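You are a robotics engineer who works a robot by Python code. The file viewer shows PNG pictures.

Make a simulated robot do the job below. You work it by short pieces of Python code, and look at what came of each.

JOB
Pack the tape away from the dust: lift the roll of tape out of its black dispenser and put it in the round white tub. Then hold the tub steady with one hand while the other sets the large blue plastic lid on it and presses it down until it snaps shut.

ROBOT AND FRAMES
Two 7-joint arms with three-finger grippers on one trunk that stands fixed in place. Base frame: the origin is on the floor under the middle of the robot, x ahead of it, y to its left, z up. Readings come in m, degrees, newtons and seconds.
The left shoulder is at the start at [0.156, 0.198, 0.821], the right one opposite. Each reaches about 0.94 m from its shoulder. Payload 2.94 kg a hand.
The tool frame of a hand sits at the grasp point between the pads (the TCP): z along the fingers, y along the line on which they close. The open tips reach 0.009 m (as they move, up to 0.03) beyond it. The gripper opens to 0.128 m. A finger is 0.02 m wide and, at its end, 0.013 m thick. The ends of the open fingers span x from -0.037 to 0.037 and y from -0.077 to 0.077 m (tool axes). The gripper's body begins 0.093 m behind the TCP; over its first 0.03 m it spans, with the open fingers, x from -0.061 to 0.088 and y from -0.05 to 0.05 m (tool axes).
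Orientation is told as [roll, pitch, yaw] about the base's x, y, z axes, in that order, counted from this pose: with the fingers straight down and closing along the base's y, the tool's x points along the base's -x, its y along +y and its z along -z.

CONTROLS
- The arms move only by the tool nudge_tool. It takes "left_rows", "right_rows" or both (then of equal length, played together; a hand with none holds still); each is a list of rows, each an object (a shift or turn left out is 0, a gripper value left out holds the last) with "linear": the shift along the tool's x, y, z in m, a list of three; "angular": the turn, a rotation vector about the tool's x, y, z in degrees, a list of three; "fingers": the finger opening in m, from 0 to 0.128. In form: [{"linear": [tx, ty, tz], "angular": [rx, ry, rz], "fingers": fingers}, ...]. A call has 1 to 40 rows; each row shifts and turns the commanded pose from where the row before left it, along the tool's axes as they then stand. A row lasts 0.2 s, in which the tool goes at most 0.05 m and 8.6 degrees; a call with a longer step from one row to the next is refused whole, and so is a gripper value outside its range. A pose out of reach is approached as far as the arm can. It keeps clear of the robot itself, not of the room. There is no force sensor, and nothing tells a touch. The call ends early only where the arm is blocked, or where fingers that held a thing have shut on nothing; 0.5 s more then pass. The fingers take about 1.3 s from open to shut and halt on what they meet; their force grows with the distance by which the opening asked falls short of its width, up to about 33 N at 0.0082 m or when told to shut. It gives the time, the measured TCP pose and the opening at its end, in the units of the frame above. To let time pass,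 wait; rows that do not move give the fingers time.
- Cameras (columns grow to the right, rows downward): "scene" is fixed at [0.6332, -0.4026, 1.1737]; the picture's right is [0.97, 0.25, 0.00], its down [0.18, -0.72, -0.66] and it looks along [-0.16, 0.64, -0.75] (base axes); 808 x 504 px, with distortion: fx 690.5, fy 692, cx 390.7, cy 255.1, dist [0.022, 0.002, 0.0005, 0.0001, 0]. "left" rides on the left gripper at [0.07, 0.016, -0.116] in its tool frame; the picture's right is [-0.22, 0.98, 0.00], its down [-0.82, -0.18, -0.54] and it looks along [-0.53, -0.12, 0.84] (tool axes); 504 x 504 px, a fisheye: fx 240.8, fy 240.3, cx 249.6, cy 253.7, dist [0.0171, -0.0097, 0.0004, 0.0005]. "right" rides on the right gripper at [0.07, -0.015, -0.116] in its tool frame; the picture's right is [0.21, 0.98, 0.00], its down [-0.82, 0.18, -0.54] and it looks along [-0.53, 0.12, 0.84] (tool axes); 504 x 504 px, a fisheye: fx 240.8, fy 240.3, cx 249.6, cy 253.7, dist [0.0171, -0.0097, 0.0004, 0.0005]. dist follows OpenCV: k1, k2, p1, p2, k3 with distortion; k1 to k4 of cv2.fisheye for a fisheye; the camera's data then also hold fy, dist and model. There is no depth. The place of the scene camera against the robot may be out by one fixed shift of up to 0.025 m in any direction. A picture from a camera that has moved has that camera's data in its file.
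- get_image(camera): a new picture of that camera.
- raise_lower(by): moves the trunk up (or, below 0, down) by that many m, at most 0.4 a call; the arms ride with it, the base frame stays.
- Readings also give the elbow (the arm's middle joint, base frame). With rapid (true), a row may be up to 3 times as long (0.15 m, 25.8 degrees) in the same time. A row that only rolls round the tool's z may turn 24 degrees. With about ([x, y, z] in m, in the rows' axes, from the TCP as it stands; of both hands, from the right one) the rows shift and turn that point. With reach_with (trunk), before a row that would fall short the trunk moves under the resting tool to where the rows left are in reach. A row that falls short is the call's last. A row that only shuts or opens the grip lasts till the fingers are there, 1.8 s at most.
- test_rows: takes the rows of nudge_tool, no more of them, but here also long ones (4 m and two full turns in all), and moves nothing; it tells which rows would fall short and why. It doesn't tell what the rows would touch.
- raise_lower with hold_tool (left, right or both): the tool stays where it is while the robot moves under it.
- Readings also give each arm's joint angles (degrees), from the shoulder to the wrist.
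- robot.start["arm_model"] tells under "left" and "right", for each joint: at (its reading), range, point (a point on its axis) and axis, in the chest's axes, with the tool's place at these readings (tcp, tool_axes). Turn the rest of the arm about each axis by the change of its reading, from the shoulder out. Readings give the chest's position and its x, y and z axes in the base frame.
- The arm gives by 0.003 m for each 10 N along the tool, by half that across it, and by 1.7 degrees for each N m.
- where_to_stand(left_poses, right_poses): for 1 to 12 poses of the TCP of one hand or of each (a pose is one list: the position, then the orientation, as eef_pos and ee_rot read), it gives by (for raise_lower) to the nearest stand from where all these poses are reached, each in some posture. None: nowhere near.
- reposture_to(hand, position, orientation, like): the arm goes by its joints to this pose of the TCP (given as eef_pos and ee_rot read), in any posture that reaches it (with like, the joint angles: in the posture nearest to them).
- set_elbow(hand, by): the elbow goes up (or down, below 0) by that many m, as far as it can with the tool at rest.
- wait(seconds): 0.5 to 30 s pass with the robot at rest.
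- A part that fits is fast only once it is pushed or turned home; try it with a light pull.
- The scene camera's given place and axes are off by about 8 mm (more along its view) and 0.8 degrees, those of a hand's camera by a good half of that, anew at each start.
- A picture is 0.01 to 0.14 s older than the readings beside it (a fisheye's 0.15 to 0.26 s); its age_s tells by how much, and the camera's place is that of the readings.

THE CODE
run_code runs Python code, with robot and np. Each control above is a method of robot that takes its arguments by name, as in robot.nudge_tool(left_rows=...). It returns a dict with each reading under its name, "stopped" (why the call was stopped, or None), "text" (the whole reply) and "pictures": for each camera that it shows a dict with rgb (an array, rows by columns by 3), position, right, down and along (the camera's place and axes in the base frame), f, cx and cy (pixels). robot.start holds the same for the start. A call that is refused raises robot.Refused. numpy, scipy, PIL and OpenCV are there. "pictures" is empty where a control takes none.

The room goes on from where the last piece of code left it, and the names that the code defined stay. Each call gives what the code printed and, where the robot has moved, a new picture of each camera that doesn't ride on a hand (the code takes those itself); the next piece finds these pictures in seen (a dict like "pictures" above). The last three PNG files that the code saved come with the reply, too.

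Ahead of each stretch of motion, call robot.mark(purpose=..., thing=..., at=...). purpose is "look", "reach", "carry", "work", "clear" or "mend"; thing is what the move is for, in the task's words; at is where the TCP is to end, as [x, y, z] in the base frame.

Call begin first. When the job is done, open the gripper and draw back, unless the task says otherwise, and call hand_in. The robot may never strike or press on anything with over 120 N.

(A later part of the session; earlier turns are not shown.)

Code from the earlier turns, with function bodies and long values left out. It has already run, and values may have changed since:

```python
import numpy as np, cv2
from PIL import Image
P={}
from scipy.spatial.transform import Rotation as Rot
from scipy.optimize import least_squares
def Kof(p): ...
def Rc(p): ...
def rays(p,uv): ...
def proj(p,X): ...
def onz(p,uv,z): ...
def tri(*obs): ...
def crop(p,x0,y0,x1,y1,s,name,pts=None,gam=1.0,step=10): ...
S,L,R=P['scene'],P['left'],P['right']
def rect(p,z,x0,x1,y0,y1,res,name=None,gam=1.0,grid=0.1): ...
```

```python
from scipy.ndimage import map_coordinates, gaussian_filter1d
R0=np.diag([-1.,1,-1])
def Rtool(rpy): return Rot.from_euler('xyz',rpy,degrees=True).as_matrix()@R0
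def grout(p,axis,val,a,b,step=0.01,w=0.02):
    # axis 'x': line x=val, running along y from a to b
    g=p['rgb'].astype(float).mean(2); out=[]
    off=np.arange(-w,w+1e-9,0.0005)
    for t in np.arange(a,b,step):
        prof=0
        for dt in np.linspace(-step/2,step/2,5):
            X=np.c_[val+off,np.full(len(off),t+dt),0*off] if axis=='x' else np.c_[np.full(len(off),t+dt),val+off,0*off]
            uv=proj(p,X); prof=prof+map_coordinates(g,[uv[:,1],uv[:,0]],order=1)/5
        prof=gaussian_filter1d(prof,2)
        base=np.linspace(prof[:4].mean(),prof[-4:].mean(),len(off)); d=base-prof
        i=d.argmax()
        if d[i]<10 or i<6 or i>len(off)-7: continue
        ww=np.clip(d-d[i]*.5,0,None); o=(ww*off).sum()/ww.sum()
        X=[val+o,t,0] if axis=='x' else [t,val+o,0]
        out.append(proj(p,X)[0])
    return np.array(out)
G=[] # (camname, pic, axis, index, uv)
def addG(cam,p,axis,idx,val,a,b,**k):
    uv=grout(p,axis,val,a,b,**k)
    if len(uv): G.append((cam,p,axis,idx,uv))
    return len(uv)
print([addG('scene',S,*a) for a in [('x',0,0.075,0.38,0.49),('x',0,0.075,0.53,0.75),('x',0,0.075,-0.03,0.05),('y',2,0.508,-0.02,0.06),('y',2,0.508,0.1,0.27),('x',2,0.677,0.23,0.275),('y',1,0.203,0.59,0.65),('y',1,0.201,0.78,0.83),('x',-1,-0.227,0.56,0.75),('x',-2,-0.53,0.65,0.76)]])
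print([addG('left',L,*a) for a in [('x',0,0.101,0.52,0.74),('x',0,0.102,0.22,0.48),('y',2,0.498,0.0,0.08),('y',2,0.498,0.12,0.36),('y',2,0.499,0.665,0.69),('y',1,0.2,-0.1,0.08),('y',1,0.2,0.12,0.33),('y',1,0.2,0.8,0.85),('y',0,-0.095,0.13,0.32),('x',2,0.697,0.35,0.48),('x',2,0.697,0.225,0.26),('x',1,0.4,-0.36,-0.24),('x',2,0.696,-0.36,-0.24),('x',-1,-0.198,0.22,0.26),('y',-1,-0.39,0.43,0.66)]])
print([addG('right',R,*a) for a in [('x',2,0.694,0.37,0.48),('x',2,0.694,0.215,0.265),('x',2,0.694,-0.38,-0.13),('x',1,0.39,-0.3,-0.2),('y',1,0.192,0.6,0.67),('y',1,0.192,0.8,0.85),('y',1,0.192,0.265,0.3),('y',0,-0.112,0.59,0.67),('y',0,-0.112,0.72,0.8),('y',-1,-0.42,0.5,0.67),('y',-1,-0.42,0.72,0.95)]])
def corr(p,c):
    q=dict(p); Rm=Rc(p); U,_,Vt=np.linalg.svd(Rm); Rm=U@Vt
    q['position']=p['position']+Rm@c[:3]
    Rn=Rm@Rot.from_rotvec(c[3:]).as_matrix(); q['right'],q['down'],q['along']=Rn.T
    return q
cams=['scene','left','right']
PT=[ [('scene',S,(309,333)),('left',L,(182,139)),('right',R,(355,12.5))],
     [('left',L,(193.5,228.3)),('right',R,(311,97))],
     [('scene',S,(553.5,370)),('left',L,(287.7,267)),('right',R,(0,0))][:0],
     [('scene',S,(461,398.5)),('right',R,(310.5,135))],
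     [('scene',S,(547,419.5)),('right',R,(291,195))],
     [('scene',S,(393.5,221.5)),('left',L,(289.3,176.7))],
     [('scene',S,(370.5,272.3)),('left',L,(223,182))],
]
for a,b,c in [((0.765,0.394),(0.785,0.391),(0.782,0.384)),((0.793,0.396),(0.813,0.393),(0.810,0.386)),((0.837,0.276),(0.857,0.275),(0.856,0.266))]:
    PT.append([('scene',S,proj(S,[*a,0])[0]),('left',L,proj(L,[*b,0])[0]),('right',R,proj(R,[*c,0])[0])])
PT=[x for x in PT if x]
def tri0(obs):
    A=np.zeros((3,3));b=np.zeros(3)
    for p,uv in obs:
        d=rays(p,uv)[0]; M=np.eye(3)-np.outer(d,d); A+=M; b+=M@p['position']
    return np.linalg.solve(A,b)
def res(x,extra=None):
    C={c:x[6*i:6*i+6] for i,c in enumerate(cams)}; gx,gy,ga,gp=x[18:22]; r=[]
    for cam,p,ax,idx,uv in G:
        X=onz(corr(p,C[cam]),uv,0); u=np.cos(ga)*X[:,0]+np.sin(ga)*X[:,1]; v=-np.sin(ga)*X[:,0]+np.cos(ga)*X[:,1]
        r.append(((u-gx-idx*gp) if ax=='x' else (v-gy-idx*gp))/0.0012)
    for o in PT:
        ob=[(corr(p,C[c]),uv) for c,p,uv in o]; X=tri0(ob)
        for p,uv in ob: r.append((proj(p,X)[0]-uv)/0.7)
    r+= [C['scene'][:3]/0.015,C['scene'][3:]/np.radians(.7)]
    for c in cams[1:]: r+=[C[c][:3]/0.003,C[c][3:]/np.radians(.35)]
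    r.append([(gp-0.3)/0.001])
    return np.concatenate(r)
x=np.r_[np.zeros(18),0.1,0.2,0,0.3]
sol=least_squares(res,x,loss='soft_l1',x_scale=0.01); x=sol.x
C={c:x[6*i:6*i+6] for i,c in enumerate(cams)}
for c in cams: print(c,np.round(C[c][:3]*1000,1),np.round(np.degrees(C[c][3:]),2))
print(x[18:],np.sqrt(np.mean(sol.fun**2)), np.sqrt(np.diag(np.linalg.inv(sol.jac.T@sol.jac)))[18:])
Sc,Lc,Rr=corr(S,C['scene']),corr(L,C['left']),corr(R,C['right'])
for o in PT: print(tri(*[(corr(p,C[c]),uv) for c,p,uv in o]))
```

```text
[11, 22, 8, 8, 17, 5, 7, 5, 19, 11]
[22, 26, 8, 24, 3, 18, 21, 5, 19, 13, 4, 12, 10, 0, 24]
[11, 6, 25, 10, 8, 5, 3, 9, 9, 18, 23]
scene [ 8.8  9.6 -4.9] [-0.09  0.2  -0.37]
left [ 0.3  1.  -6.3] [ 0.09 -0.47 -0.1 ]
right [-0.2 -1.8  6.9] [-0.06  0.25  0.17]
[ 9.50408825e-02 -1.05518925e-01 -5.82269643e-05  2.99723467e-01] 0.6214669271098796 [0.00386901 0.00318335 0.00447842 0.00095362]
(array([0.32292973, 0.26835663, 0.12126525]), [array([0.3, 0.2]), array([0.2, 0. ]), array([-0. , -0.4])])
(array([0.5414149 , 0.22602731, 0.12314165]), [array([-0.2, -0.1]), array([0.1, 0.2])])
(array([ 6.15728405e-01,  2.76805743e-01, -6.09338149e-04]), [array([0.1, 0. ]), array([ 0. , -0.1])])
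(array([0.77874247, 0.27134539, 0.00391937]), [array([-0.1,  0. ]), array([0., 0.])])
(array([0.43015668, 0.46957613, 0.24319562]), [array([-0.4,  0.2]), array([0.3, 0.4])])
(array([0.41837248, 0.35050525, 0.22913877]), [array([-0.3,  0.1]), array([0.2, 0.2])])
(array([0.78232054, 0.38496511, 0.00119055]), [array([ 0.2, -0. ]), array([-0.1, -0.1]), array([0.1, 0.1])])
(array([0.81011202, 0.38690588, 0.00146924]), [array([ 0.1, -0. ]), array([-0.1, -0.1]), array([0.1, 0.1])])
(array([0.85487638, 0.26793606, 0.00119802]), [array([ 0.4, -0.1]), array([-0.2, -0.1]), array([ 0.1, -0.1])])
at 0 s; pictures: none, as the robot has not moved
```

```python
def circ(c,r,n=60,normal=(0,0,1)):
    nrm=np.array(normal,float); nrm/=np.linalg.norm(nrm)
    a=np.cross(nrm,[1,0,0] if abs(nrm[0])<.9 else [0,1,0]); a/=np.linalg.norm(a); b=np.cross(nrm,a)
    t=np.linspace(0,2*np.pi,n,endpoint=False)
    return np.array(c)+r*(np.outer(np.cos(t),a)+np.outer(np.sin(t),b))
def cp(pts,x0,y0,s): return np.array(pts,float)/s-0.5+[x0,y0]
def fitcirc(obs,x0):
    def f(x):
        return np.concatenate([(np.linalg.norm(onz(p,uv,x[2])[:,:2]-x[:2],axis=1)-x[3]) for p,uv in obs])
    s=least_squares(f,x0); return s.x,np.round(s.fun*1000,1)
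rimS=cp([(237,555),(430,413),(613,560),(425,702),(290,660),(560,660),(290,460),(560,455)],300,180,6)
rimL=cp([(139,430),(325,610),(504,440),(325,264),(190,565),(455,560),(195,312)],170,110,6)
rimR=cp([(532,250),(570,380),(690,462),(795,350),(770,430)],280,0,5)
tub,e=fitcirc([(Sc,rimS),(Lc,rimL),(Rr,rimR)],[.42,.35,.23,.055]); print('tub',tub,e)
lidS=cp([(374,250),(560,117),(720,185),(420,160)],300,180,6)
lidL=cp([(521,405),(720,209),(918,400),(715,596),(580,265),(860,262),(860,540),(578,540)],170,110,6)
lidR=cp([(940,652),(1000,595)],280,0,5)
lid,e=fitcirc([(Sc,lidS),(Lc,lidL),(Rr,lidR)],[.43,.47,.24,.06]); print('lid',lid,e)
lidS2=cp([(560,400),(440,365),(670,378)],300,180,6); lidR2=cp([(807,470),(830,585)],280,0,5)
print('lid low',fitcirc([(Sc,lidS2),(Lc,lidL),(Rr,lidR2)],[.43,.47,.24,.06]))
bS=cp([(300,860),(350,882),(395,887)],300,180,6); bL=cp([(350,232),(440,262),(290,247),(480,320)],170,110,6); bR=cp([(417,290),(450,390),(520,448),(430,240)],280,0,5)
print('base',fitcirc([(Sc,bS),(Lc,bL),(Rr,bR)],[.42,.35,.12,.045]))
print('inner floor',[np.round(np.linalg.norm(onz(Lc,cp([(222,370),(355,490),(260,455),(450,455)],170,110,6),z)[:,:2]-tub[:2],axis=1),4) for z in (.122,.126)])
print('jar base',onz(Rr,cp([(660,470),(690,550),(760,595)],280,0,5),.122))
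# tape
print('strip end',tri((Sc,cp([258,228],450,350,10)),(Rr,cp([555,275],280,125,12)),(Lc,cp([342,318],205,215,12))))
print('cutter corner near',tri((Sc,cp([225,348],450,350,10)),(Rr,cp([415,250],280,125,12)),(Lc,cp([248,330],205,215,12))))
print('cutter corner far',tri((Sc,cp([275,122],450,350,10)),(Rr,cp([665,318],280,125,12)),(Lc,cp([438,312],205,215,12))))
print('notch',tri((Sc,cp([717,445],450,350,10)),(Rr,cp([292,685],280,125,12))))
print('axle root',tri((Sc,cp([735,325],450,350,10)),(Rr,cp([385,712],280,125,12))))
print('rear far corner',tri((Sc,cp([1032,330],450,350,10)),(Rr,cp([412,960],280,125,12)),(Lc,cp([555,738],205,215,12))))
```

```text
tub [0.4199364  0.34943161 0.23267444 0.05607889] [ 0.4 -0.2 -1.2 -0.3  0.3 -0.1 -0.1 -0.8 -0.2 -1.3  0.   0.1  1.7 -0.2
 -0.5 -1.3  1.3  1.3  0.3  0.8]
lid [0.43061142 0.46975729 0.24482932 0.05935839] [-0.3 -0.  -1.8  0.8 -0.4 -0.1 -0.1  0.7  0.2  0.1  1.4 -0.2  0.1 -0.3]
lid low (array([0.43221073, 0.47054204, 0.2409092 , 0.0601663 ]), array([ 0.2,  0.5, -0.6, -0.2,  0.1, -0.7,  0.1,  0.6, -0.1,  0.5, -0.4,
       -1.4,  1.5]))
base (array([0.41763369, 0.350053  , 0.13028395, 0.05057762]), array([ 3.7,  1.3, -1.3, -0.9,  0.1, -1.5, -0. , -2. , -2.1,  2.2,  0.5]))
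inner floor [array([0.0493, 0.05  , 0.0507, 0.0512]), array([0.0485, 0.0487, 0.0494, 0.0505])]
jar base [[0.44331351 0.43396393 0.122     ]
 [0.47011505 0.46064523 0.122     ]
 [0.47051829 0.50625991 0.122     ]]
strip end (array([0.63253279, 0.3021081 , 0.06100194]), [array([-0.2, -0.3]), array([-0.2,  0.2]), array([-0. , -0.1])])
cutter corner near (array([0.63350986, 0.27739407, 0.05621005]), [array([1.1, 0.4]), array([ 0.6, -0.7]), array([-0.2, -0. ])])
cutter corner far (array([0.63320263, 0.32468436, 0.06387504]), [array([ 0.6, -0.4]), array([-0. ,  0.1]), array([-0.4, -0.4])])
notch (array([0.72174924, 0.27549701, 0.06473909]), [array([ 0.2, -0.1]), array([-0. , -0.2])])
axle root (array([0.71968482, 0.29005982, 0.0812061 ]), [array([-0.4,  0.1]), array([0.1, 0.3])])
rear far corner (array([0.77550185, 0.32266162, 0.05033059]), [array([-0.4,  0.2]), array([0.1, 0.3]), array([0., 0.])])
at 0 s; pictures: none, as the robot has not moved
```

```python
ang=np.radians(-1.8); nrm=np.array([-np.sin(ang),np.cos(ang),0])
def onplane(p,uv,c,n):
    d=rays(p,uv); return p['position']+d*(((c-p['position'])@n)/(d@n))[:,None]
nearS=cp([(505,320),(540,262),(600,228),(690,215),(780,235),(860,280),(920,345),(945,410)],450,350,10)
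farS=cp([(600,178),(690,168),(780,180),(860,220),(940,280),(975,350)],450,350,10)
nearR=cp([(455,560),(450,640),(425,750),(380,860),(335,905)],280,125,12)
farR=cp([(545,600),(535,690),(500,790),(440,890),(390,935)],280,125,12)
def f(x):
    c=x[:3]; r=[]
    for p,uv,s in [(Sc,nearS,-1),(Sc,farS,1),(Rr,nearR,-1),(Rr,farR,1),(Lc,cp([(363,650),(375,720)],205,215,12),-1),(Lc,cp([(432,650),(448,720),(460,775)],205,215,12),1)]:
        q=proj(p,circ(c+s*nrm*x[4]/2,x[3],1500,nrm))
        r.append(np.min(np.linalg.norm(q[None]-uv[:,None],axis=2),axis=1))
    return np.concatenate(r)
s=least_squares(f,[.72,.299,.07,.042,.012],x_scale=0.01,diff_step=1e-4); roll=s.x; print(roll,np.round(s.fun,1))
Q=[circ(roll[:3]+k*nrm*roll[4]/2,roll[3],60,nrm) for k in(-1,1)]+[roll[:3]+np.outer(np.linspace(-.025,.025,11),nrm)]
crop(Sc,450,350,570,430,8,'a.png',Q,gam=0.6)
crop(Rr,280,125,350,215,8,'b.png',Q,gam=0.6)
crop(Sc,280,0,420,160,6,'c.png',gam=0.7)
for h in ['left','right']:
    for pose in [[.72,.299,.10,0,0,0],[.72,.299,.10,0,-30,0],[.72,.299,.10,0,-45,0],[.42,.35,.2,0,0,0]]:
        try: print(h,pose,robot.where_to_stand(**{h+'_poses':[pose]})['text'])
        except Exception as e: print(e)
```

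```text
[0.72092869 0.2992573  0.06581897 0.04103357 0.0142424 ] [0.3 0.2 0.8 1.6 1.2 0.1 1.2 0.8 0.4 0.3 0.2 1.  0.5 1.3 0.8 0.9 0.7 0.1
 0.1 0.8 0.7 0.1 0.3 0.9 0.2 0.4 0.6 0.7 0. ]
left [0.72, 0.299, 0.1, 0, 0, 0] by: None
left [0.72, 0.299, 0.1, 0, -30, 0] by: None
left [0.72, 0.299, 0.1, 0, -45, 0] by: None
left [0.42, 0.35, 0.2, 0, 0, 0] by: 0.0
right [0.72, 0.299, 0.1, 0, 0, 0] by: None
right [0.72, 0.299, 0.1, 0, -30, 0] by: None
right [0.72, 0.299, 0.1, 0, -45, 0] by: None
right [0.42, 0.35, 0.2, 0, 0, 0] by: None
at 0 s; pictures: scene, a.png, b.png, c.png
```

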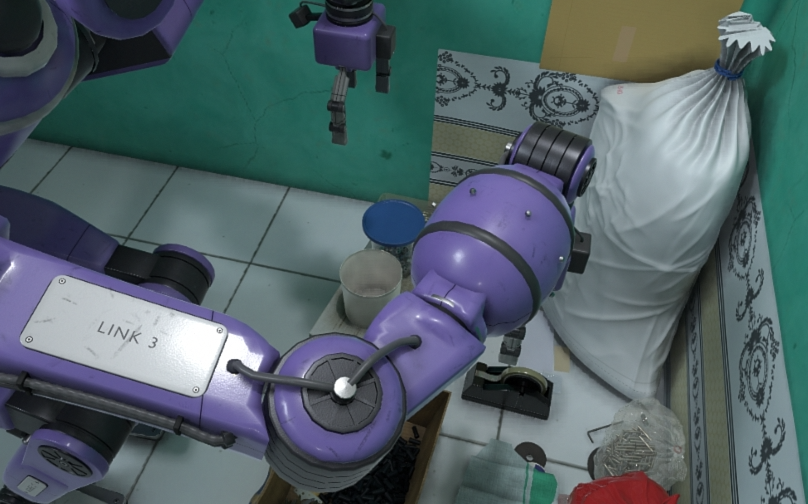

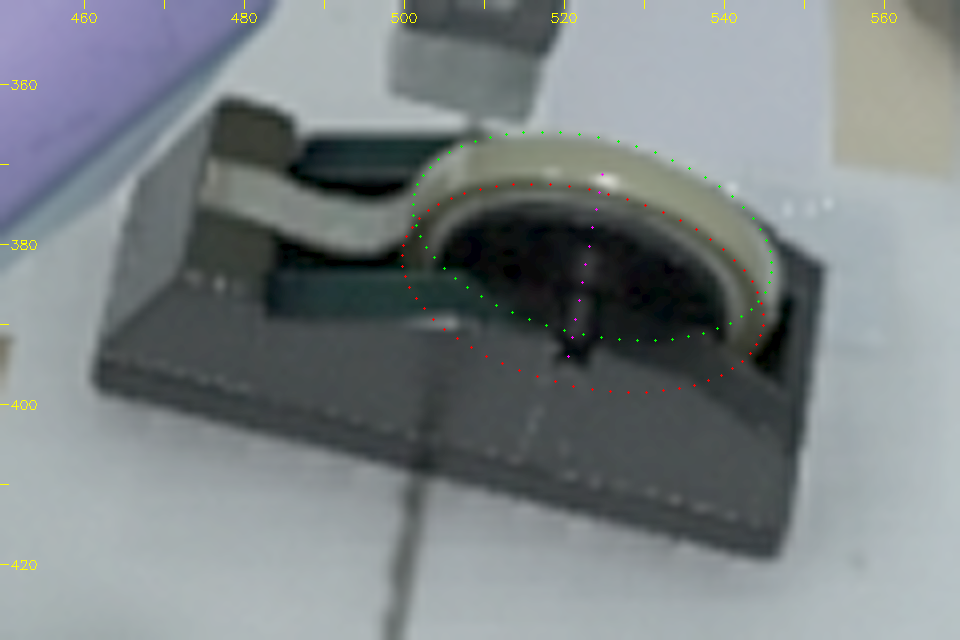

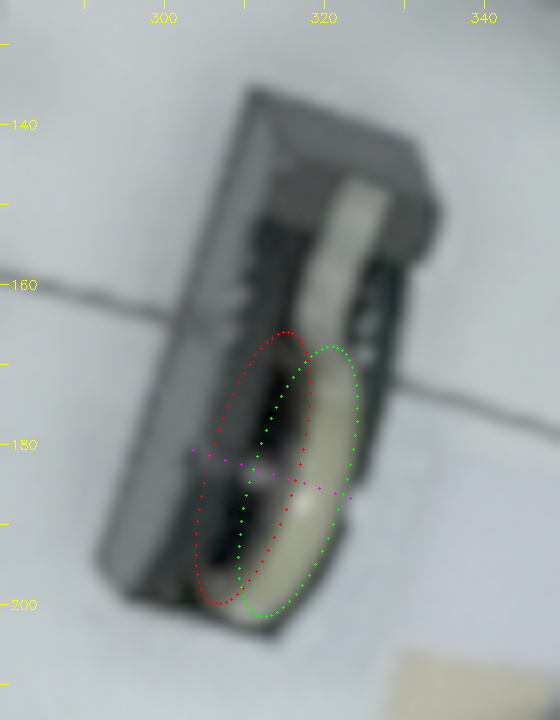

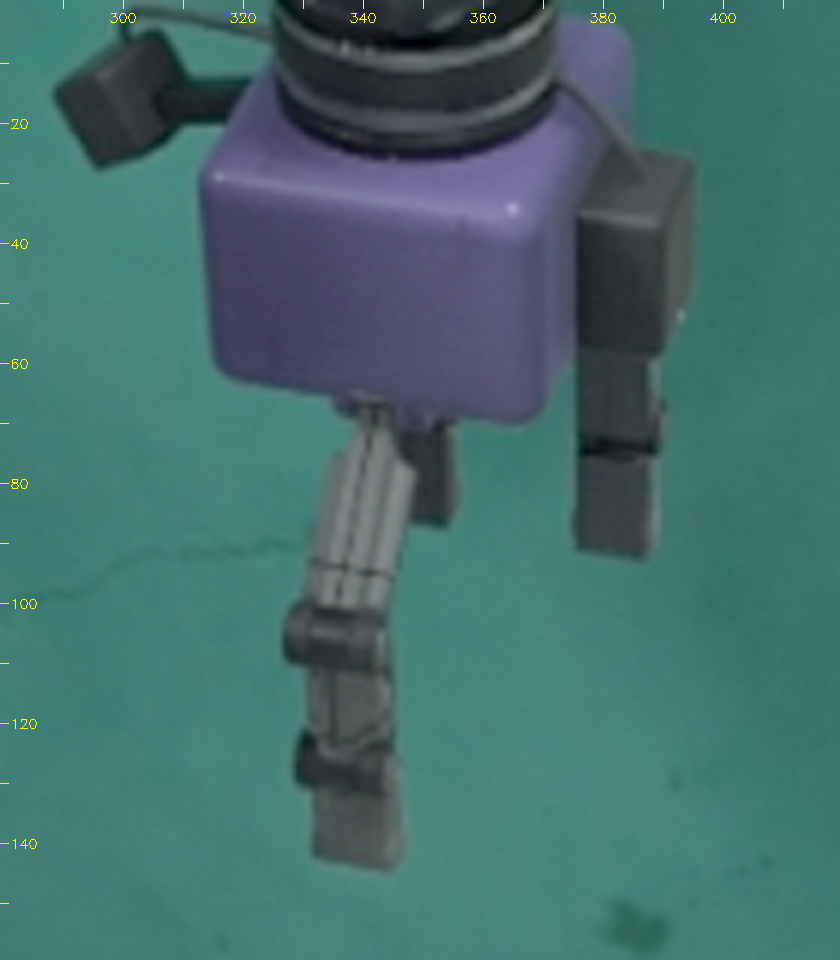

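```python
AM=robot.start['arm_model']; st=robot.start
def fk(h,q,st):
    m=AM[h]; Rm=np.eye(3); t=np.zeros(3); pts=[]
    for i in range(7):
        a=np.array(m['axis'][i]); a=a/np.linalg.norm(a); p=np.array(m['point'][i])
        pts.append(Rm@p+t)
        Ri=Rot.from_rotvec(a*np.radians(q[i]-m['at'][i])).as_matrix()
        t=t+Rm@(p-Ri@p); Rm=Rm@Ri
    A=np.array(st['chest axes']).T; c=np.array(st['chest position'])
    T=np.array(m['tool_axes']).T
    return A@(Rm@np.array(m['tcp'])+t)+c, A@Rm@T, np.array(pts)@A.T+c
for h in ['left','right']:
    p,Rm,pts=fk(h,AM[h]['at'],st); print(h,p.round(4),Rm.round(3),pts.round(3),sep='\n')
def rows_to(h,st,pos,Rm):
    p0=np.array(st[h+'_eef_pos']); Ra=Rtool(st[h+'_ee_rot'])
    return {'linear':(Ra.T@(np.array(pos)-p0)).tolist(),'angular':np.degrees(Rot.from_matrix(Ra.T@Rm).as_rotvec()).tolist()}
for pitch in [-20,-30,-38,-45,-55]:
    r=robot.test_rows(left_rows=[rows_to('left',st,[.71,.299,.10],Rtool([0,pitch,-2]))]); print(pitch,r['text'])
```

```text
left
[0.3866 0.4097 0.5351]
[[-1.     0.001 -0.   ]
 [ 0.001  1.    -0.001]
 [ 0.    -0.001 -1.   ]]
[[0.162 0.125 0.812]
 [0.157 0.197 0.82 ]
 [0.127 0.302 0.822]
 [0.086 0.556 0.823]
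 [0.193 0.527 0.804]
 [0.387 0.41  0.773]
 [0.387 0.41  0.718]]
right
[0.6765 0.1345 0.4845]
[[-1.     0.001  0.   ]
 [ 0.001  1.    -0.   ]
 [-0.    -0.    -1.   ]]
[[ 0.162 -0.126  0.812]
 [ 0.197 -0.19   0.819]
 [ 0.302 -0.195  0.787]
 [ 0.548 -0.177  0.717]
 [ 0.608 -0.083  0.712]
 [ 0.677  0.134  0.722]
 [ 0.677  0.134  0.667]]
-20 every row is in reach
-30 every row is in reach
-38 every row is in reach
-45 every row is in reach
-55 every row is in reach
at 0 s; pictures: scene
```

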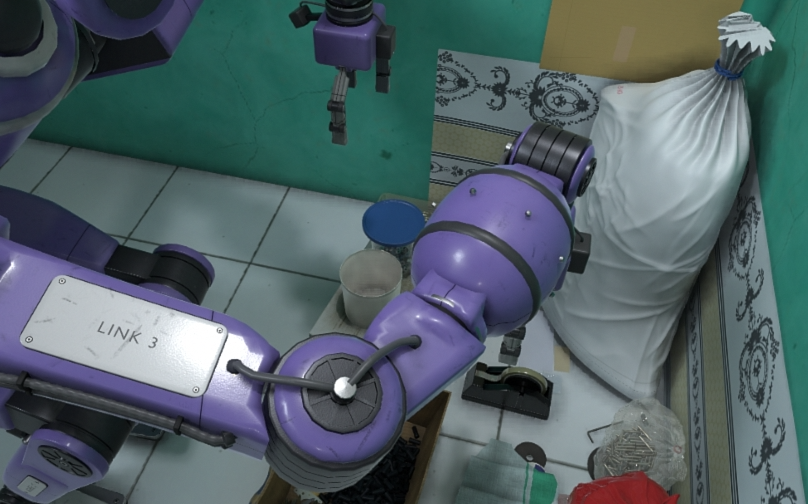

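```python
for pos,pitch in [([.72,.299,.10],0),([.72,.299,.10],-10),([.72,.299,.10],-15),([.72,.299,.10],-20),([.72,.299,.085],-20),([.72,.299,.07],-20),([.72,.299,.07],-30),([.72,.299,.04],-35)]:
    r=robot.test_rows(left_rows=[rows_to('left',st,pos,Rtool([0,pitch,-2]))]); print(pos,pitch,r['text'])
print(r.keys())
def ik(h,pos,Rm,st,q0,w=0.0005,qn=None):
    rg=np.array(AM[h]['range']); q0=np.clip(q0,rg[:,0]+.1,rg[:,1]-.1); qn=q0 if qn is None else qn
    def f(q):
        p,Rq,_=fk(h,q,st)
        return np.r_[p-pos,0.3*Rot.from_matrix(Rq@Rm.T).as_rotvec(),w*np.radians(q-qn)]
    s=least_squares(f,q0,bounds=(rg[:,0],rg[:,1])); return s.x,np.linalg.norm(s.fun[:6])
for pitch in [0,-10,-15,-20,-25,-30,-40]:
    q,e=ik('left',np.array([.71,.299,.10]),Rtool([0,pitch,-2]),st,np.array([60,30,59,40,80,-30,30.])); print(pitch,q.round(0),round(e,4))
def Rdir(z,y):
    z=np.array(z,float); z/=np.linalg.norm(z); y=np.array(y,float); y=y-z*(y@z); y/=np.linalg.norm(y); return np.c_[np.cross(y,z),y,z]
def Rside(az,el):
    return Rtool([0,-(90-el),az])
for az in [65,80,90,110]:
    for el in [10,20,30,45]:
        Rm=Rside(az,el)
        q,e=ik('right',np.array([.42,.35,.17]),Rm,st,np.array([70,0,-67,40,-100,20,-100.]))
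        print(az,el,q.round(0),round(e,4),robot.test_rows(right_rows=[rows_to('right',st,[.42,.35,.17],Rm)])['text'][:300])
```

```text
[0.72, 0.299, 0.1] 0 left hand would fall short: row 1 (row 1: the arm is stretched; short by 0.016 m and 0.0 degrees; no clear posture reaches the last pose from here; with reach_with the robot looks for a place from which the rows are in reach)
[0.72, 0.299, 0.1] -10 every row is in reach
[0.72, 0.299, 0.1] -15 every row is in reach
[0.72, 0.299, 0.1] -20 every row is in reach
[0.72, 0.299, 0.085] -20 every row is in reach
[0.72, 0.299, 0.07] -20 every row is in reach
[0.72, 0.299, 0.07] -30 every row is in reach
[0.72, 0.299, 0.04] -35 left hand would fall short: row 1 (row 1: the arm is stretched; short by 0.007 m and 0.0 degrees; no clear posture reaches the last pose from here; with reach_with the robot looks for a place from which the rows are in reach)
dict_keys(['stopped', 'text', 'left hand would fall short', 'pictures'])
0 [ 88.  24.  38.  10. -11. -53. -15.] 0.0055
-10 [ 72.  27.  -1.  37.  25. -54.  -4.] 0.0
-15 [ 68.  27.   0.  44.  24. -50.  -3.] 0.0
-20 [ 64.  26.   2.  48.  23. -46.  -3.] 0.0
-25 [ 61.  25.   4.  51.  22. -41.  -4.] 0.0
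-30 [ 59.  23.   6.  53.  21. -36.  -6.] 0.0
-40 [ 55.  21.   9.  53.  25. -24. -14.] 0.0
65 10 [  72.  -16.  -65.    2. -164.  -48. -172.] 0.0315 right hand would fall short: row 1 (row 1: joint 5 at its end (1 is at the shoulder); short by 0.235 m and 51.0 degrees; no clear posture reaches the last pose from here; it does with the tool turned by [-27.0, 13.0, 0.0] degrees about the base axes; with reach_with the robot looks for a place from 
65 20 [  73.  -18.  -65.    2. -164.  -38. -172.] 0.0403 right hand would fall short: row 1 (row 1: joint 5 at its end (1 is at the shoulder); short by 0.208 m and 42.0 degrees; no clear posture reaches the last pose from here; it does with the tool turned by [-11.0, 1.0, -10.0] degrees about the base axes; with reach_with the robot looks for a place from
65 30 [  67.    3.  -66.   52. -164.    3. -172.] 0.0446 right hand would fall short: row 1 (row 1: the arm would meet the robot's body; short by 0.173 m and 32.0 degrees; the last pose is in reach with the trunk moved by 0.05 m; with reach_with the robot looks for a place from which the rows are in reach)
65 45 [  69.    1.  -64.   59. -164.   27. -172.] 0.0368 right hand would fall short: row 1 (row 1: joint 5 at its end (1 is at the shoulder); short by 0.089 m and 15.0 degrees; another posture of the arm reaches the last pose; with reach_with the robot looks for a place from which the rows are in reach)
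80 10 [  74.   -6.  -88.   20. -152.  -42. -172.] 0.0 right hand would fall short: row 1 (row 1: joint 5 at its end (1 is at the shoulder); short by 0.229 m and 54.0 degrees; another posture of the arm reaches the last pose; with reach_with the robot looks for a place from which the rows are in reach)
80 20 [  71.    4.  -77.   44. -163.  -16. -172.] 0.0 right hand would fall short: row 1 (row 1: joint 5 at its end (1 is at the shoulder); short by 0.197 m and 44.0 degrees; another posture of the arm reaches the last pose; with reach_with the robot looks for a place from which the rows are in reach)
80 30 [  73.    6.  -77.   54. -164.    1. -170.] 0.0 right hand would fall short: row 1 (row 1: joint 5 at its end (1 is at the shoulder); short by 0.151 m and 32.0 degrees; another posture of the arm reaches the last pose; with reach_with the robot looks for a place from which the rows are in reach)
80 45 [  84.    6.  -90.   61. -164.   21. -150.] 0.0 every row is in reach
90 10 [  79.   -9.  -99.   10. -155.  -49. -159.] 0.0068 right hand would fall short: row 1 (row 1: the arm is stretched; short by 0.007 m and 2.0 degrees; no clear posture reaches the last pose from here; it does with the tool turned by [-30.0, 0.0, 0.0] degrees about the base axes; with reach_with the robot looks for a place from which the rows are in r
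90 20 [  82.    3.  -97.   38. -152.  -26. -164.] 0.0 every row is in reach
90 30 [  85.    6.  -96.   50. -156.   -8. -160.] 0.0 every row is in reach
90 45 [  96.    5. -107.   57. -150.   10. -150.] 0.0 every row is in reach
110 10 [  86.   -8. -111.   10. -162.  -57. -146.] 0.0359 right hand would fall short: row 1 (row 1: the arm is stretched; short by 0.037 m and 11.0 degrees; no clear posture reaches the last pose from here; with reach_with the robot looks for a place from which the rows are in reach)
110 20 [  88.   -9. -118.   10. -162.  -51. -140.] 0.0129 right hand would fall short: row 1 (row 1: the arm is stretched; short by 0.014 m and 4.0 degrees; no clear posture reaches the last pose from here; it does with the tool turned by [-17.0, -14.0, -20.0] degrees about the base axes; with reach_with the robot looks for a place from which the rows are 
110 30 [  96.   -5. -124.   27. -159.  -35. -137.] 0.0 every row is in reach
110 45 [ 109.   -6. -137.   43. -153.  -17. -127.] 0.0 right hand would fall short: row 1 (row 1: the arm would meet the robot's body; short by 0.076 m and 20.0 degrees; another posture of the arm reaches the last pose; with reach_with the robot looks for a place from which the rows are in reach)
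at 0 s; pictures: scene
```

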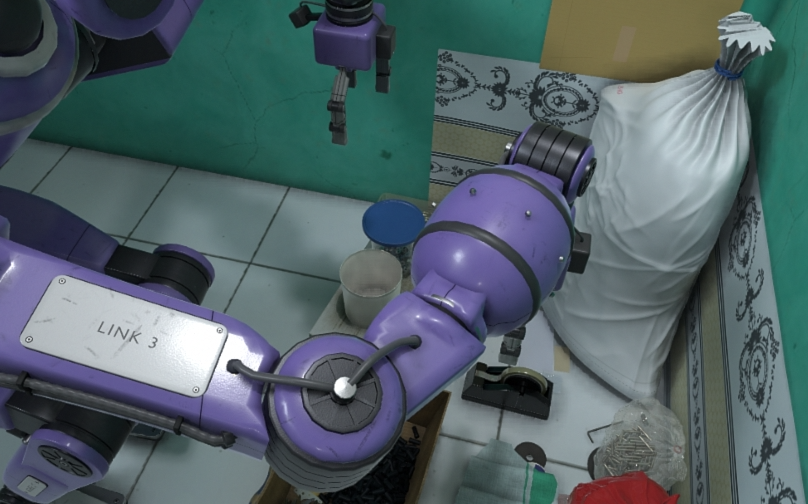

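```python
from scipy.interpolate import CubicSpline, PchipInterpolator
from scipy.spatial.transform import RotationSpline, Slerp
Rz180=np.diag([-1.,-1,1])
def Rup(az,el): return Rside(az,el)@Rz180
def seq_rows(h,st,poses,start=None):
    p0,Ra=(np.array(st[h+'_eef_pos']),Rtool(st[h+'_ee_rot'])) if start is None else start
    rows=[]
    for ps in poses:
        p,Rm=np.array(ps[0]),ps[1]
        row={'linear':(Ra.T@(p-p0)).tolist(),'angular':np.degrees(Rot.from_matrix(Ra.T@Rm).as_rotvec()).tolist()}
        if len(ps)>2 and ps[2] is not None: row['fingers']=float(ps[2])
        rows.append(row); p0,Ra=p,Rm
    return rows
for az in [70,80,90]:
    for el in [10,15,20]:
        Rm=Rup(az,el); g=np.array([.42,.35,.175])
        q,e=ik('right',g,Rm,st,np.array([70,0,-87,40,-150,-20,0.]))
        pre=g-0.13*Rm[:,2]+[0,0,0.01]
        print(az,el,q.round(0),round(e,4),robot.test_rows(right_rows=seq_rows('right',st,[(pre,Rm),(g,Rm)]))['text'][:330])
for yaw in [-60,-70,-80]:
    Rm=Rtool([0,0,yaw])
    print(yaw,robot.test_rows(left_rows=seq_rows('left',st,[([.69,.3,.22],Rtool([0,-12,-2])),([.711,.3,.11],Rtool([0,-12,-2])),([.69,.3,.3],Rtool([0,-12,-2])),([.42,.35,.35],Rtool([0,0,yaw/2])),([.42,.35,.2],Rtool([0,0,yaw/2])),([.42,.35,.32],Rtool([0,0,yaw/2])),([.43,.47,.3],Rm),([.43,.47,.24],Rm),([.42,.35,.24],Rm)]))['text'])
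```

```text
70 10 [  68.   -3.  -76.   31. -146.  -35.   -8.] 0.0 right hand would fall short: row 1, 2 (row 1: the arm would meet the robot's body; short by 0.038 m and 12.0 degrees; another posture of the arm reaches the last pose; with reach_with the robot looks for a place from which the rows are in reach)
70 15 [  65.    0.  -71.   42. -148.  -23.  -13.] 0.0 every row is in reach
70 20 [  62.    1.  -64.   49. -152.  -12.  -15.] 0.0 right hand would fall short: row 1, 2 (row 1: the arm would meet the robot's body; short by 0.053 m and 16.0 degrees; another posture of the arm reaches the last pose; with reach_with the robot looks for a place from which the rows are in reach)
80 10 [  74.   -3.  -87.   26. -151.  -39.    6.] 0.0 right hand would fall short: row 1 (row 1: the arm would meet the robot's body; short by 0.024 m and 7.0 degrees; another posture of the arm reaches the last pose; with reach_with the robot looks for a place from which the rows are in reach)
80 15 [  74.    2.  -85.   39. -149.  -26.    2.] 0.0 right hand would fall short: row 1 (row 1: the arm would meet the robot's body; short by 0.019 m and 6.0 degrees; another posture of the arm reaches the last pose; with reach_with the robot looks for a place from which the rows are in reach)
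80 20 [  73.    5.  -82.   46. -149.  -16.   -1.] 0.0 right hand would fall short: row 1 (row 1: the arm would meet the robot's body; short by 0.008 m and 2.0 degrees; another posture of the arm reaches the last pose; with reach_with the robot looks for a place from which the rows are in reach)
90 10 [  78.   -9.  -93.   10. -162.  -49.   22.] 0.0033 right hand would fall short: row 2 (row 2: the arm would meet the robot's body; short by 0.13 m and 0.0 degrees; no clear posture reaches the last pose from here; it does with the tool turned by [-30.0, 0.0, 0.0] degrees about the base axes; with reach_with the robot looks for a place from which the rows are in reach)
90 15 [  81.   -0.  -97.   30. -154.  -35.   17.] 0.0 right hand would fall short: row 2 (row 2: the arm would meet the robot's body; short by 0.108 m and 0.0 degrees; another posture of the arm reaches the last pose; with reach_with the robot looks for a place from which the rows are in reach)
90 20 [  83.    4.  -97.   40. -151.  -24.   15.] 0.0 right hand would fall short: row 2 (row 2: the arm would meet the robot's body; short by 0.065 m and 0.0 degrees; another posture of the arm reaches the last pose; with reach_with the robot looks for a place from which the rows are in reach)
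-60 every row is in reach
-70 every row is in reach
-80 every row is in reach
at 0 s; pictures: scene
```

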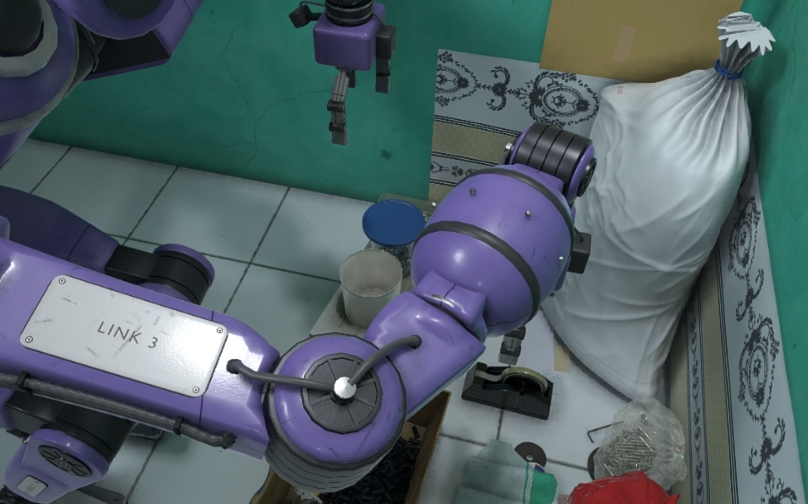

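```python
qR0=np.array(AM['right']['at'])
def short(t): return t[:200].replace('with reach_with the robot looks for a place from which the rows are in reach','')
for az in [60,65,70,75,80,85]:
    for el in [13,17,22]:
        Rm=Rup(az,el); g=np.array([.42,.35,.175])
        qg,e=ik('right',g,Rm,st,np.array([70,10,-80,45,-150,-20,0.]))
        pre=g-0.13*Rm[:,2]+[0,0,0.01]
        qp,e2=ik('right',pre,Rm,st,qg+[0,12,0,35,0,0,0])
        path=[fk('right',qR0+(qp-qR0)*s,st)[:2] for s in np.linspace(0,1,16)[1:-1]]+[(pre,Rm),(g,Rm)]
        print(az,el,qp.round(0),qg.round(0),round(e,4),short(robot.test_rows(right_rows=seq_rows('right',st,path))['text']))
```

```text
60 13 [  40.   14.  -57.   76. -148.  -16.  -33.] [  59.   -5.  -61.   37. -146.  -28.  -23.] 0.0 right hand would fall short: row 13, 14, 15, 16 (row 13: the arm would meet the robot's body; short by 0.025 m and 10.0 degrees; another posture of the arm reaches the last pose; with reach_with the r
60 17 [  35.   12.  -51.   81. -153.   -6.  -33.] [  56.   -5.  -55.   44. -150.  -19.  -26.] 0.0 right hand would fall short: row 12, 13, 14, 15, 16 (row 12: the arm would meet the robot's body; short by 0.015 m and 6.0 degrees; another posture of the arm reaches the last pose; with reach_with th
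60 22 [  31.    8.  -46.   87. -164.    5.  -28.] [  51.   -6.  -46.   50. -160.   -8.  -26.] 0.0 right hand would fall short: row 12, 13, 14, 15, 16 (row 12: the arm would meet the robot's body; short by 0.018 m and 8.0 degrees; another posture of the arm reaches the last pose; with reach_with th
65 13 [  45.   18.  -60.   76. -149.  -15.  -26.] [  62.   -3.  -66.   38. -148.  -27.  -17.] 0.0 right hand would fall short: row 14 (row 14: the arm would meet the robot's body; short by 0.013 m and 4.0 degrees; another posture of the arm reaches the last pose; with reach_with the robot looks fo
65 17 [  41.   17.  -55.   82. -154.   -5.  -26.] [  59.   -2.  -61.   45. -150.  -18.  -20.] 0.0 right hand would fall short: row 13, 14, 15, 16 (row 13: the arm would meet the robot's body; short by 0.018 m and 6.0 degrees; another posture of the arm reaches the last pose; with reach_with the ro
65 22 [  38.   14.  -51.   88. -162.    7.  -21.] [  56.   -2.  -53.   51. -158.   -7.  -20.] 0.0 right hand would fall short: row 13, 14, 15, 16 (row 13: the arm would meet the robot's body; short by 0.02 m and 8.0 degrees; another posture of the arm reaches the last pose; with reach_with the rob
70 13 [  51.   22.  -66.   76. -150.  -15.  -18.] [  66.   -1.  -72.   38. -149.  -27.  -10.] 0.0 right hand would fall short: row 15 (row 15: the arm would meet the robot's body; short by 0.004 m and 1.0 degrees; another posture of the arm reaches the last pose; with reach_with the robot looks fo
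70 17 [  48.   21.  -61.   82. -154.   -5.  -19.] [  64.    1.  -68.   45. -150.  -18.  -13.] 0.0 right hand would fall short: row 14, 15, 16 (row 14: the arm would meet the robot's body; short by 0.023 m and 7.0 degrees; another posture of the arm reaches the last pose; with reach_with the robot 
70 22 [  45.   20.  -56.   88. -160.    6.  -16.] [  61.    1.  -62.   51. -155.   -7.  -14.] 0.0 right hand would fall short: row 13, 14, 15, 16 (row 13: the arm would meet the robot's body; short by 0.006 m and 2.0 degrees; another posture of the arm reaches the last pose; with reach_with the ro
75 13 [  57.   25.  -71.   76. -152.  -16.  -11.] [  70.    0.  -78.   37. -150.  -28.   -3.] 0.0 every row is in reach
75 17 [  55.   25.  -68.   81. -153.   -7.  -12.] [  69.    3.  -75.   44. -150.  -19.   -6.] 0.0 every row is in reach
75 22 [  53.   25.  -63.   87. -157.    4.  -10.] [  67.    4.  -71.   50. -152.   -9.   -8.] 0.0 right hand would fall short: row 14, 15, 16 (row 14: the arm would meet the robot's body; short by 0.006 m and 2.0 degrees; another posture of the arm reaches the last pose; with reach_with the robot 
80 13 [  64.   27.  -78.   74. -153.  -19.   -4.] [  73.    1.  -84.   35. -152.  -31.    4.] 0.0 right hand would fall short: row 15 (row 15: the arm would meet the robot's body; short by 0.018 m and 4.0 degrees; another posture of the arm reaches the last pose; with reach_with the robot looks fo
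80 17 [  63.   28.  -75.   80. -153.  -10.   -5.] [  73.    3.  -83.   42. -151.  -22.    2.] 0.0 right hand would fall short: row 15 (row 15: the arm would meet the robot's body; short by 0.008 m and 2.0 degrees; another posture of the arm reaches the last pose; with reach_with the robot looks fo
80 22 [  62.   28.  -72.   86. -155.    1.   -5.] [  73.    5.  -80.   49. -150.  -12.   -1.] 0.0 every row is in reach
85 13 [  71.   27.  -84.   71. -155.  -22.    4.] [  77.   -0.  -89.   31. -155.  -34.   12.] 0.0 right hand would fall short: row 16 (row 16: the arm would meet the robot's body; short by 0.11 m and 0.0 degrees; another posture of the arm reaches the last pose; with reach_with the robot looks for
85 17 [  71.   29.  -83.   77. -154.  -14.    3.] [  78.    3.  -89.   39. -153.  -25.    9.] 0.0 right hand would fall short: row 16 (row 16: the arm would meet the robot's body; short by 0.078 m and 0.0 degrees; another posture of the arm reaches the last pose; with reach_with the robot looks fo
85 22 [  71.   30.  -80.   84. -154.   -3.    2.] [  79.    6.  -89.   47. -150.  -16.    7.] 0.0 right hand would fall short: row 16 (row 16: the arm would meet the robot's body; short by 0.044 m and 0.0 degrees; another posture of the arm reaches the last pose; with reach_with the robot looks fo
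at 0 s; pictures: scene
```

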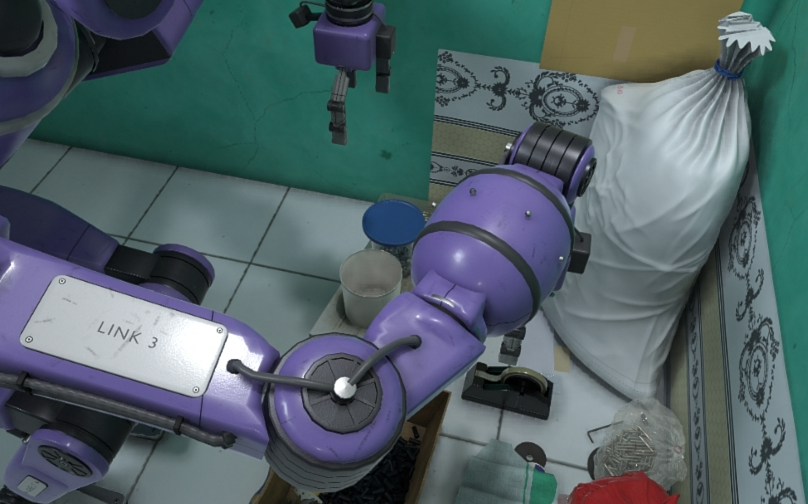

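```python
import time
t0=time.time()
def ok(h,path,st_=None):
    r=robot.test_rows(**{h+'_rows':seq_rows(h,st_ or st,path)}); return r['text'].startswith('every'),r['text']
for paz,pel,pp in [(80,25,(.41,.215,.215)),(85,25,(.41,.215,.215)),(80,35,(.41,.22,.25)),(75,30,(.40,.22,.23)),(90,30,(.43,.22,.23)),(75,20,(.39,.225,.2)),(90,45,(.45,.2,.3))]:
    Rp=Rup(paz,pel); pp=np.array(pp)
    qp,e2=ik('right',pp,Rp,st,np.array([75,28,-80,85,-145,5,-10.]))
    base=[fk('right',qR0+(qp-qR0)*s,st)[:2] for s in np.linspace(0,1,16)[1:-1]]+[(pp,Rp)]
    out=[]
    for az in [65,70,75,80,85]:
        s=''
        for el in [12,16,20,25]:
            Rm=Rup(az,el); g=np.array([.42,.35,.175])
            s+='Y' if ok('right',base+[(g-0.075*Rm[:,2],Rm),(g,Rm)])[0] else '.'
        out.append(f'{az}:{s}')
    print(paz,pel,pp,qp.round(0),ok('right',base)[0],out,round(time.time()-t0))
```

```text
80 25 [0.41  0.215 0.215] [  63.   30.  -73.   84. -147.    2.  -11.] True ['65:Y...', '70:YY..', '75:Y...', '80:....', '85:....'] 3
85 25 [0.41  0.215 0.215] [  71.   31.  -82.   83. -143.   -2.   -8.] True ['65:....', '70:....', '75:....', '80:....', '85:....'] 6
80 35 [0.41 0.22 0.25] [  62.   30.  -67.   97. -157.   25.   -2.] True ['65:....', '70:....', '75:YYY.', '80:YYYY', '85:YYYY'] 8
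75 30 [0.4  0.22 0.23] [  53.   26.  -61.   92. -160.   17.   -7.] False ['65:....', '70:....', '75:....', '80:....', '85:....'] 11
90 30 [0.43 0.22 0.23] [  82.   33.  -89.   85. -138.    2.   -4.] True ['65:....', '70:....', '75:....', '80:....', '85:..Y.'] 14
75 20 [0.39  0.225 0.2  ] [  56.   25.  -69.   78. -148.   -6.  -16.] True ['65:Y...', '70:YYY.', '75:YYY.', '80:YYYY', '85:YYYY'] 16
90 45 [0.45 0.2  0.3 ] [  84.   37.  -79.  103. -139.   35.   -0.] True ['65:....', '70:Y...', '75:YYY.', '80:YYYY', '85:....'] 18
at 0 s; pictures: scene
```

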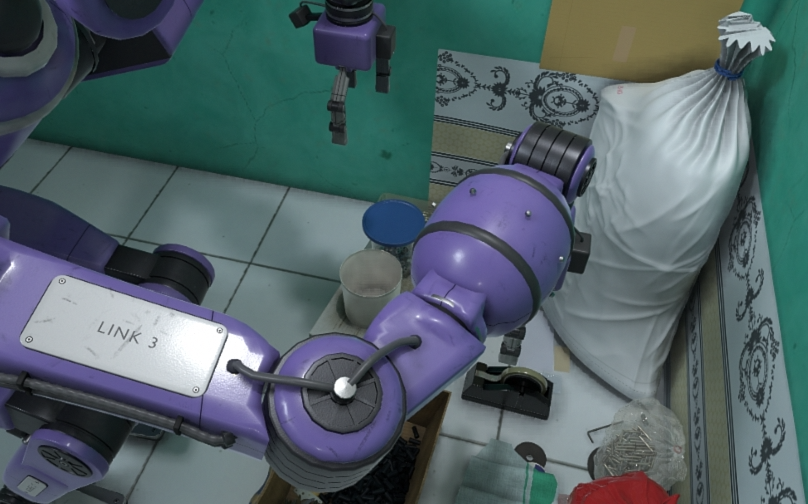

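```python
def ease(n):
    t=np.linspace(0,1,n+1)[1:]; return t*t*(3-2*t)
def bez(ctrl,s):
    c=[np.array(x,float) for x in ctrl]
    while len(c)>1: c=[a*(1-s)+b*s for a,b in zip(c[:-1],c[1:])]
    return c[0]
def slerp(Ra,Rb,s): return Ra@Rot.from_rotvec(s*Rot.from_matrix(Ra.T@Rb).as_rotvec()).as_matrix()
def sm(s,a,b):
    t=np.clip((s-a)/(b-a),0,1); return t*t*(3-2*t)
def curve(ctrl,Ra,Rb,n,f0=None,f1=None,rr=None,fr=(0,1)):
    ss=np.linspace(0,1,400); pts=np.array([bez(ctrl,s) for s in ss]); Ls=np.r_[0,np.cumsum(np.linalg.norm(np.diff(pts,axis=0),axis=1))]
    out=[]
    for e in ease(n):
        s=np.interp(e*Ls[-1],Ls,ss) if Ls[-1]>1e-6 else e
        f=None if f0 is None else f0+(f1-f0)*np.clip((e-fr[0])/(fr[1]-fr[0]),0,1)
        out.append((bez(ctrl,s),slerp(Ra,Rb,e if rr is None else sm(e,*rr)),f))
    return out
def mx(rows): return round(max(np.linalg.norm(r['linear']) for r in rows),4),round(max(np.linalg.norm(r['angular']) for r in rows),2)
def pose(h,s): return np.array(s[h+'_eef_pos']),Rtool(s[h+'_ee_rot'])
N=22
Rg=Rtool([0,-12,-1.8]); gL=roll[:3]-0.047*Rg[:,2]; preL=gL-0.07*Rg[:,2]
p0,Ra=pose('left',st)
pl=curve([p0,p0+[0.14,-0.05,-0.03],preL-0.14*Rg[:,2],preL],Ra,Rg,N,0.128,0.046,fr=(0.2,0.9))
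Rp=Rup(80,35); pp=np.array([.41,.21,.255])
qp,e2=ik('right',pp,Rp,st,np.array([75,28,-80,85,-145,5,-10.]))
d0=pose('right',st)[0]-fk('right',qR0,st)[0]
pr=[]
for s in ease(N):
    p,Rm,_=fk('right',qR0+(qp-qR0)*s,st); pr.append((p+d0*(1-s),Rot.from_matrix(Rm).as_matrix()))
rl=seq_rows('left',st,pl); rr_=seq_rows('right',st,pr)
print(mx(rl),mx(rr_),gL,preL)
for a,b in zip(pl,pr): print(a[0].round(3),b[0].round(3),b[1][:,2].round(2),round(np.linalg.norm(a[0]-b[0]),3))
print(robot.test_rows(left_rows=rl,right_rows=rr_)['text'])
```

```text
(np.float64(0.0344), np.float64(0.82)) (np.float64(0.0268), np.float64(7.79)) [0.71116166 0.29956424 0.11179191] [0.69661502 0.30002139 0.18026224]
[0.39  0.409 0.536] [0.674 0.136 0.482] [ 0.  0. -1.] 0.398
[0.398 0.406 0.534] [0.673 0.137 0.474] [ 0.01  0.02 -1.  ] 0.389
[0.41  0.401 0.53 ] [0.67  0.14  0.461] [ 0.01  0.04 -1.  ] 0.376
[0.426 0.395 0.524] [0.667 0.142 0.443] [ 0.02  0.07 -1.  ] 0.358
[0.446 0.388 0.515] [0.662 0.146 0.423] [ 0.03  0.1  -0.99] 0.337
[0.467 0.38  0.503] [0.655 0.15  0.401] [ 0.05  0.14 -0.99] 0.314
[0.49  0.372 0.488] [0.645 0.155 0.378] [ 0.06  0.19 -0.98] 0.288
[0.513 0.363 0.469] [0.633 0.16  0.355] [ 0.07  0.24 -0.97] 0.262
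[0.537 0.354 0.448] [0.619 0.166 0.333] [ 0.08  0.3  -0.95] 0.236
[0.56  0.345 0.425] [0.603 0.171 0.312] [ 0.09  0.35 -0.93] 0.212
[0.582 0.337 0.4  ] [0.584 0.177 0.294] [ 0.1   0.41 -0.9 ] 0.192
[0.603 0.329 0.374] [0.564 0.183 0.279] [ 0.11  0.47 -0.87] 0.179
[0.622 0.322 0.347] [0.543 0.188 0.267] [ 0.12  0.53 -0.84] 0.175
[0.639 0.316 0.319] [0.521 0.193 0.259] [ 0.12  0.58 -0.8 ] 0.181
[0.654 0.311 0.293] [0.5   0.197 0.253] [ 0.13  0.63 -0.76] 0.196
[0.667 0.307 0.267] [0.479 0.201 0.25 ] [ 0.13  0.68 -0.72] 0.216
[0.677 0.304 0.244] [0.46  0.204 0.249] [ 0.14  0.72 -0.68] 0.239
[0.685 0.302 0.223] [0.443 0.206 0.25 ] [ 0.14  0.75 -0.65] 0.261
[0.69  0.301 0.205] [0.429 0.208 0.251] [ 0.14  0.77 -0.62] 0.281
[0.694 0.3   0.192] [0.419 0.209 0.253] [ 0.14  0.79 -0.59] 0.296
[0.696 0.3   0.183] [0.412 0.21  0.254] [ 0.14  0.8  -0.58] 0.306
[0.697 0.3   0.18 ] [0.41  0.21  0.255] [ 0.14  0.81 -0.57] 0.31
left hand would fall short: row 16, 17, 18, 19, 20, 21 (row 16: joint 1, 2 at its end (1 is at the shoulder); short by 0.009 m and 0.0 degrees; another posture of the arm reaches the last pose; with reach_with the robot looks for a place from which the rows are in reach)
at 0 s; pictures: scene
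```

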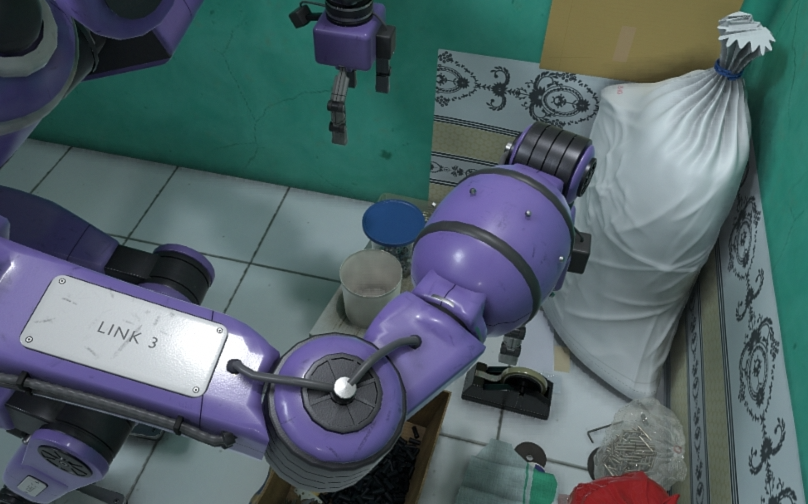

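```python
hold=lambda ps,n:[(ps[0],ps[1])]*n
for c1 in [(0.1,-0.04,-0.08),(0.1,-0.04,-0.11),(0.1,-0.07,-0.1),(0.08,-0.03,-0.13)]:
    pl=hold((p0,Ra),7)+curve([p0,p0+c1,preL-0.09*Rg[:,2],preL],Ra,Rg,19,0.128,0.046,fr=(0.1,0.9))
    rl=seq_rows('left',st,pl); rr_=seq_rows('right',st,pr+hold(pr[-1],4))
    ext=seq_rows('left',st,pl+[(gL,Rg),(gL+[0,0,.08],Rg),([.55,.33,.36],Rtool([0,-5,-15])),([.42,.35,.35],Rtool([0,0,-30])),([.42,.35,.21],Rtool([0,0,-30]))])
    print(c1,mx(rl),min(np.linalg.norm(a[0]-b[0]) for a,b in zip(pl,pr)).round(3),robot.test_rows(left_rows=rl,right_rows=rr_)['text'],'|',robot.test_rows(left_rows=ext)['text'])
```

```text
(0.1, -0.04, -0.08) (np.float64(0.0387), np.float64(0.96)) 0.209 left hand would fall short: row 21, 22, 23, 24, 25, 26 (row 21: joint 1, 2 at its end (1 is at the shoulder); short by 0.014 m and 0.0 degrees; another posture of the arm reaches the last pose; with reach_with the robot looks for a place from which the rows are in reach) | left hand would fall short: row 21, 22, 23, 24, 25, 26, 27, 28, 29 (row 21: joint 1, 2 at its end (1 is at the shoulder); short by 0.014 m and 0.0 degrees; another posture of the arm reaches the last pose; with reach_with the robot looks for a place from which the rows are in reach)
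(0.1, -0.04, -0.11) (np.float64(0.0385), np.float64(0.96)) 0.204 left hand would fall short: row 21, 22, 23, 24, 25, 26 (row 21: joint 1, 2 at its end (1 is at the shoulder); short by 0.014 m and 0.0 degrees; another posture of the arm reaches the last pose; with reach_with the robot looks for a place from which the rows are in reach) | left hand would fall short: row 21, 22, 23, 24, 25, 26, 27, 28, 29 (row 21: joint 1, 2 at its end (1 is at the shoulder); short by 0.014 m and 0.0 degrees; another posture of the arm reaches the last pose; with reach_with the robot looks for a place from which the rows are in reach)
(0.1, -0.07, -0.1) (np.float64(0.0387), np.float64(0.96)) 0.199 left hand would fall short: row 21, 22, 23, 24, 25, 26 (row 21: joint 1, 2 at its end (1 is at the shoulder); short by 0.015 m and 0.0 degrees; another posture of the arm reaches the last pose; with reach_with the robot looks for a place from which the rows are in reach) | left hand would fall short: row 21, 22, 23, 24, 25, 26, 27, 28, 29 (row 21: joint 1, 2 at its end (1 is at the shoulder); short by 0.015 m and 0.0 degrees; another posture of the arm reaches the last pose; with reach_with the robot looks for a place from which the rows are in reach)
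(0.08, -0.03, -0.13) (np.float64(0.0385), np.float64(0.96)) 0.199 left hand would fall short: row 21, 22, 23, 24, 25, 26 (row 21: joint 1, 2 at its end (1 is at the shoulder); short by 0.014 m and 0.0 degrees; another posture of the arm reaches the last pose; with reach_with the robot looks for a place from which the rows are in reach) | left hand would fall short: row 21, 22, 23, 24, 25, 26, 27, 28, 29 (row 21: joint 1, 2 at its end (1 is at the shoulder); short by 0.014 m and 0.0 degrees; another posture of the arm reaches the last pose; with reach_with the robot looks for a place from which the rows are in reach)
at 0 s; pictures: scene
```

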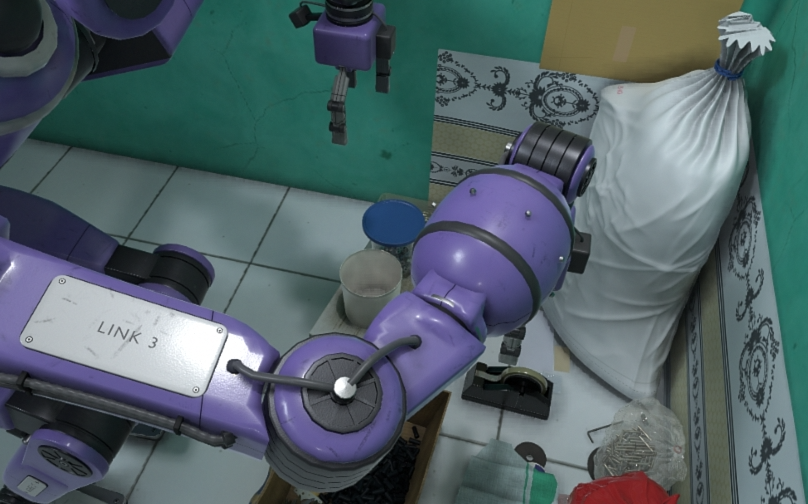

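```python
tail=[(gL,Rg),(gL+[0,0,.08],Rg),([.55,.33,.36],Rtool([0,-5,-15])),([.42,.35,.35],Rtool([0,0,-30])),([.42,.35,.21],Rtool([0,0,-30]))]
print('one',short(ok('left',[(preL,Rg)]+tail)[1]))
for n in [11,15,19,25]:
    print('straight',n,short(ok('left',curve([p0,preL],Ra,Rg,n)+tail)[1]))
print('hold+straight',short(ok('left',hold((p0,Ra),7)+curve([p0,preL],Ra,Rg,19)+tail)[1]))
for c1 in [(0.03,-0.02,-0.15),(0.05,-0.1,-0.15),(0.05,0.05,-0.15),(0.1,-0.15,-0.05),(0.1,-0.04,-0.1)]:
  for rrng in [None,(0,0.3)]:
    print(c1,rrng,short(ok('left',curve([p0,p0+c1,preL-0.09*Rg[:,2],preL],Ra,Rg,19,rr=rrng)+tail)[1]))
for pit in [-20,-30]:
    Rx=Rtool([0,pit,-2])
    print(pit,short(ok('left',curve([p0,p0+[.1,-.04,-.1],preL-0.09*Rx[:,2],preL],Ra,Rx,19,rr=(0,.4))+tail)[1]))
```

```text
one every row is in reach
straight 11 every row is in reach
straight 15 every row is in reach
straight 19 every row is in reach
straight 25 every row is in reach
hold+straight every row is in reach
(0.03, -0.02, -0.15) None every row is in reach
(0.03, -0.02, -0.15) (0, 0.3) every row is in reach
(0.05, -0.1, -0.15) None every row is in reach
(0.05, -0.1, -0.15) (0, 0.3) every row is in reach
(0.05, 0.05, -0.15) None every row is in reach
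(0.05, 0.05, -0.15) (0, 0.3) every row is in reach
(0.1, -0.15, -0.05) None every row is in reach
(0.1, -0.15, -0.05) (0, 0.3) every row is in reach
(0.1, -0.04, -0.1) None every row is in reach
(0.1, -0.04, -0.1) (0, 0.3) every row is in reach
-20 every row is in reach
-30 every row is in reach
at 0 s; pictures: scene
```

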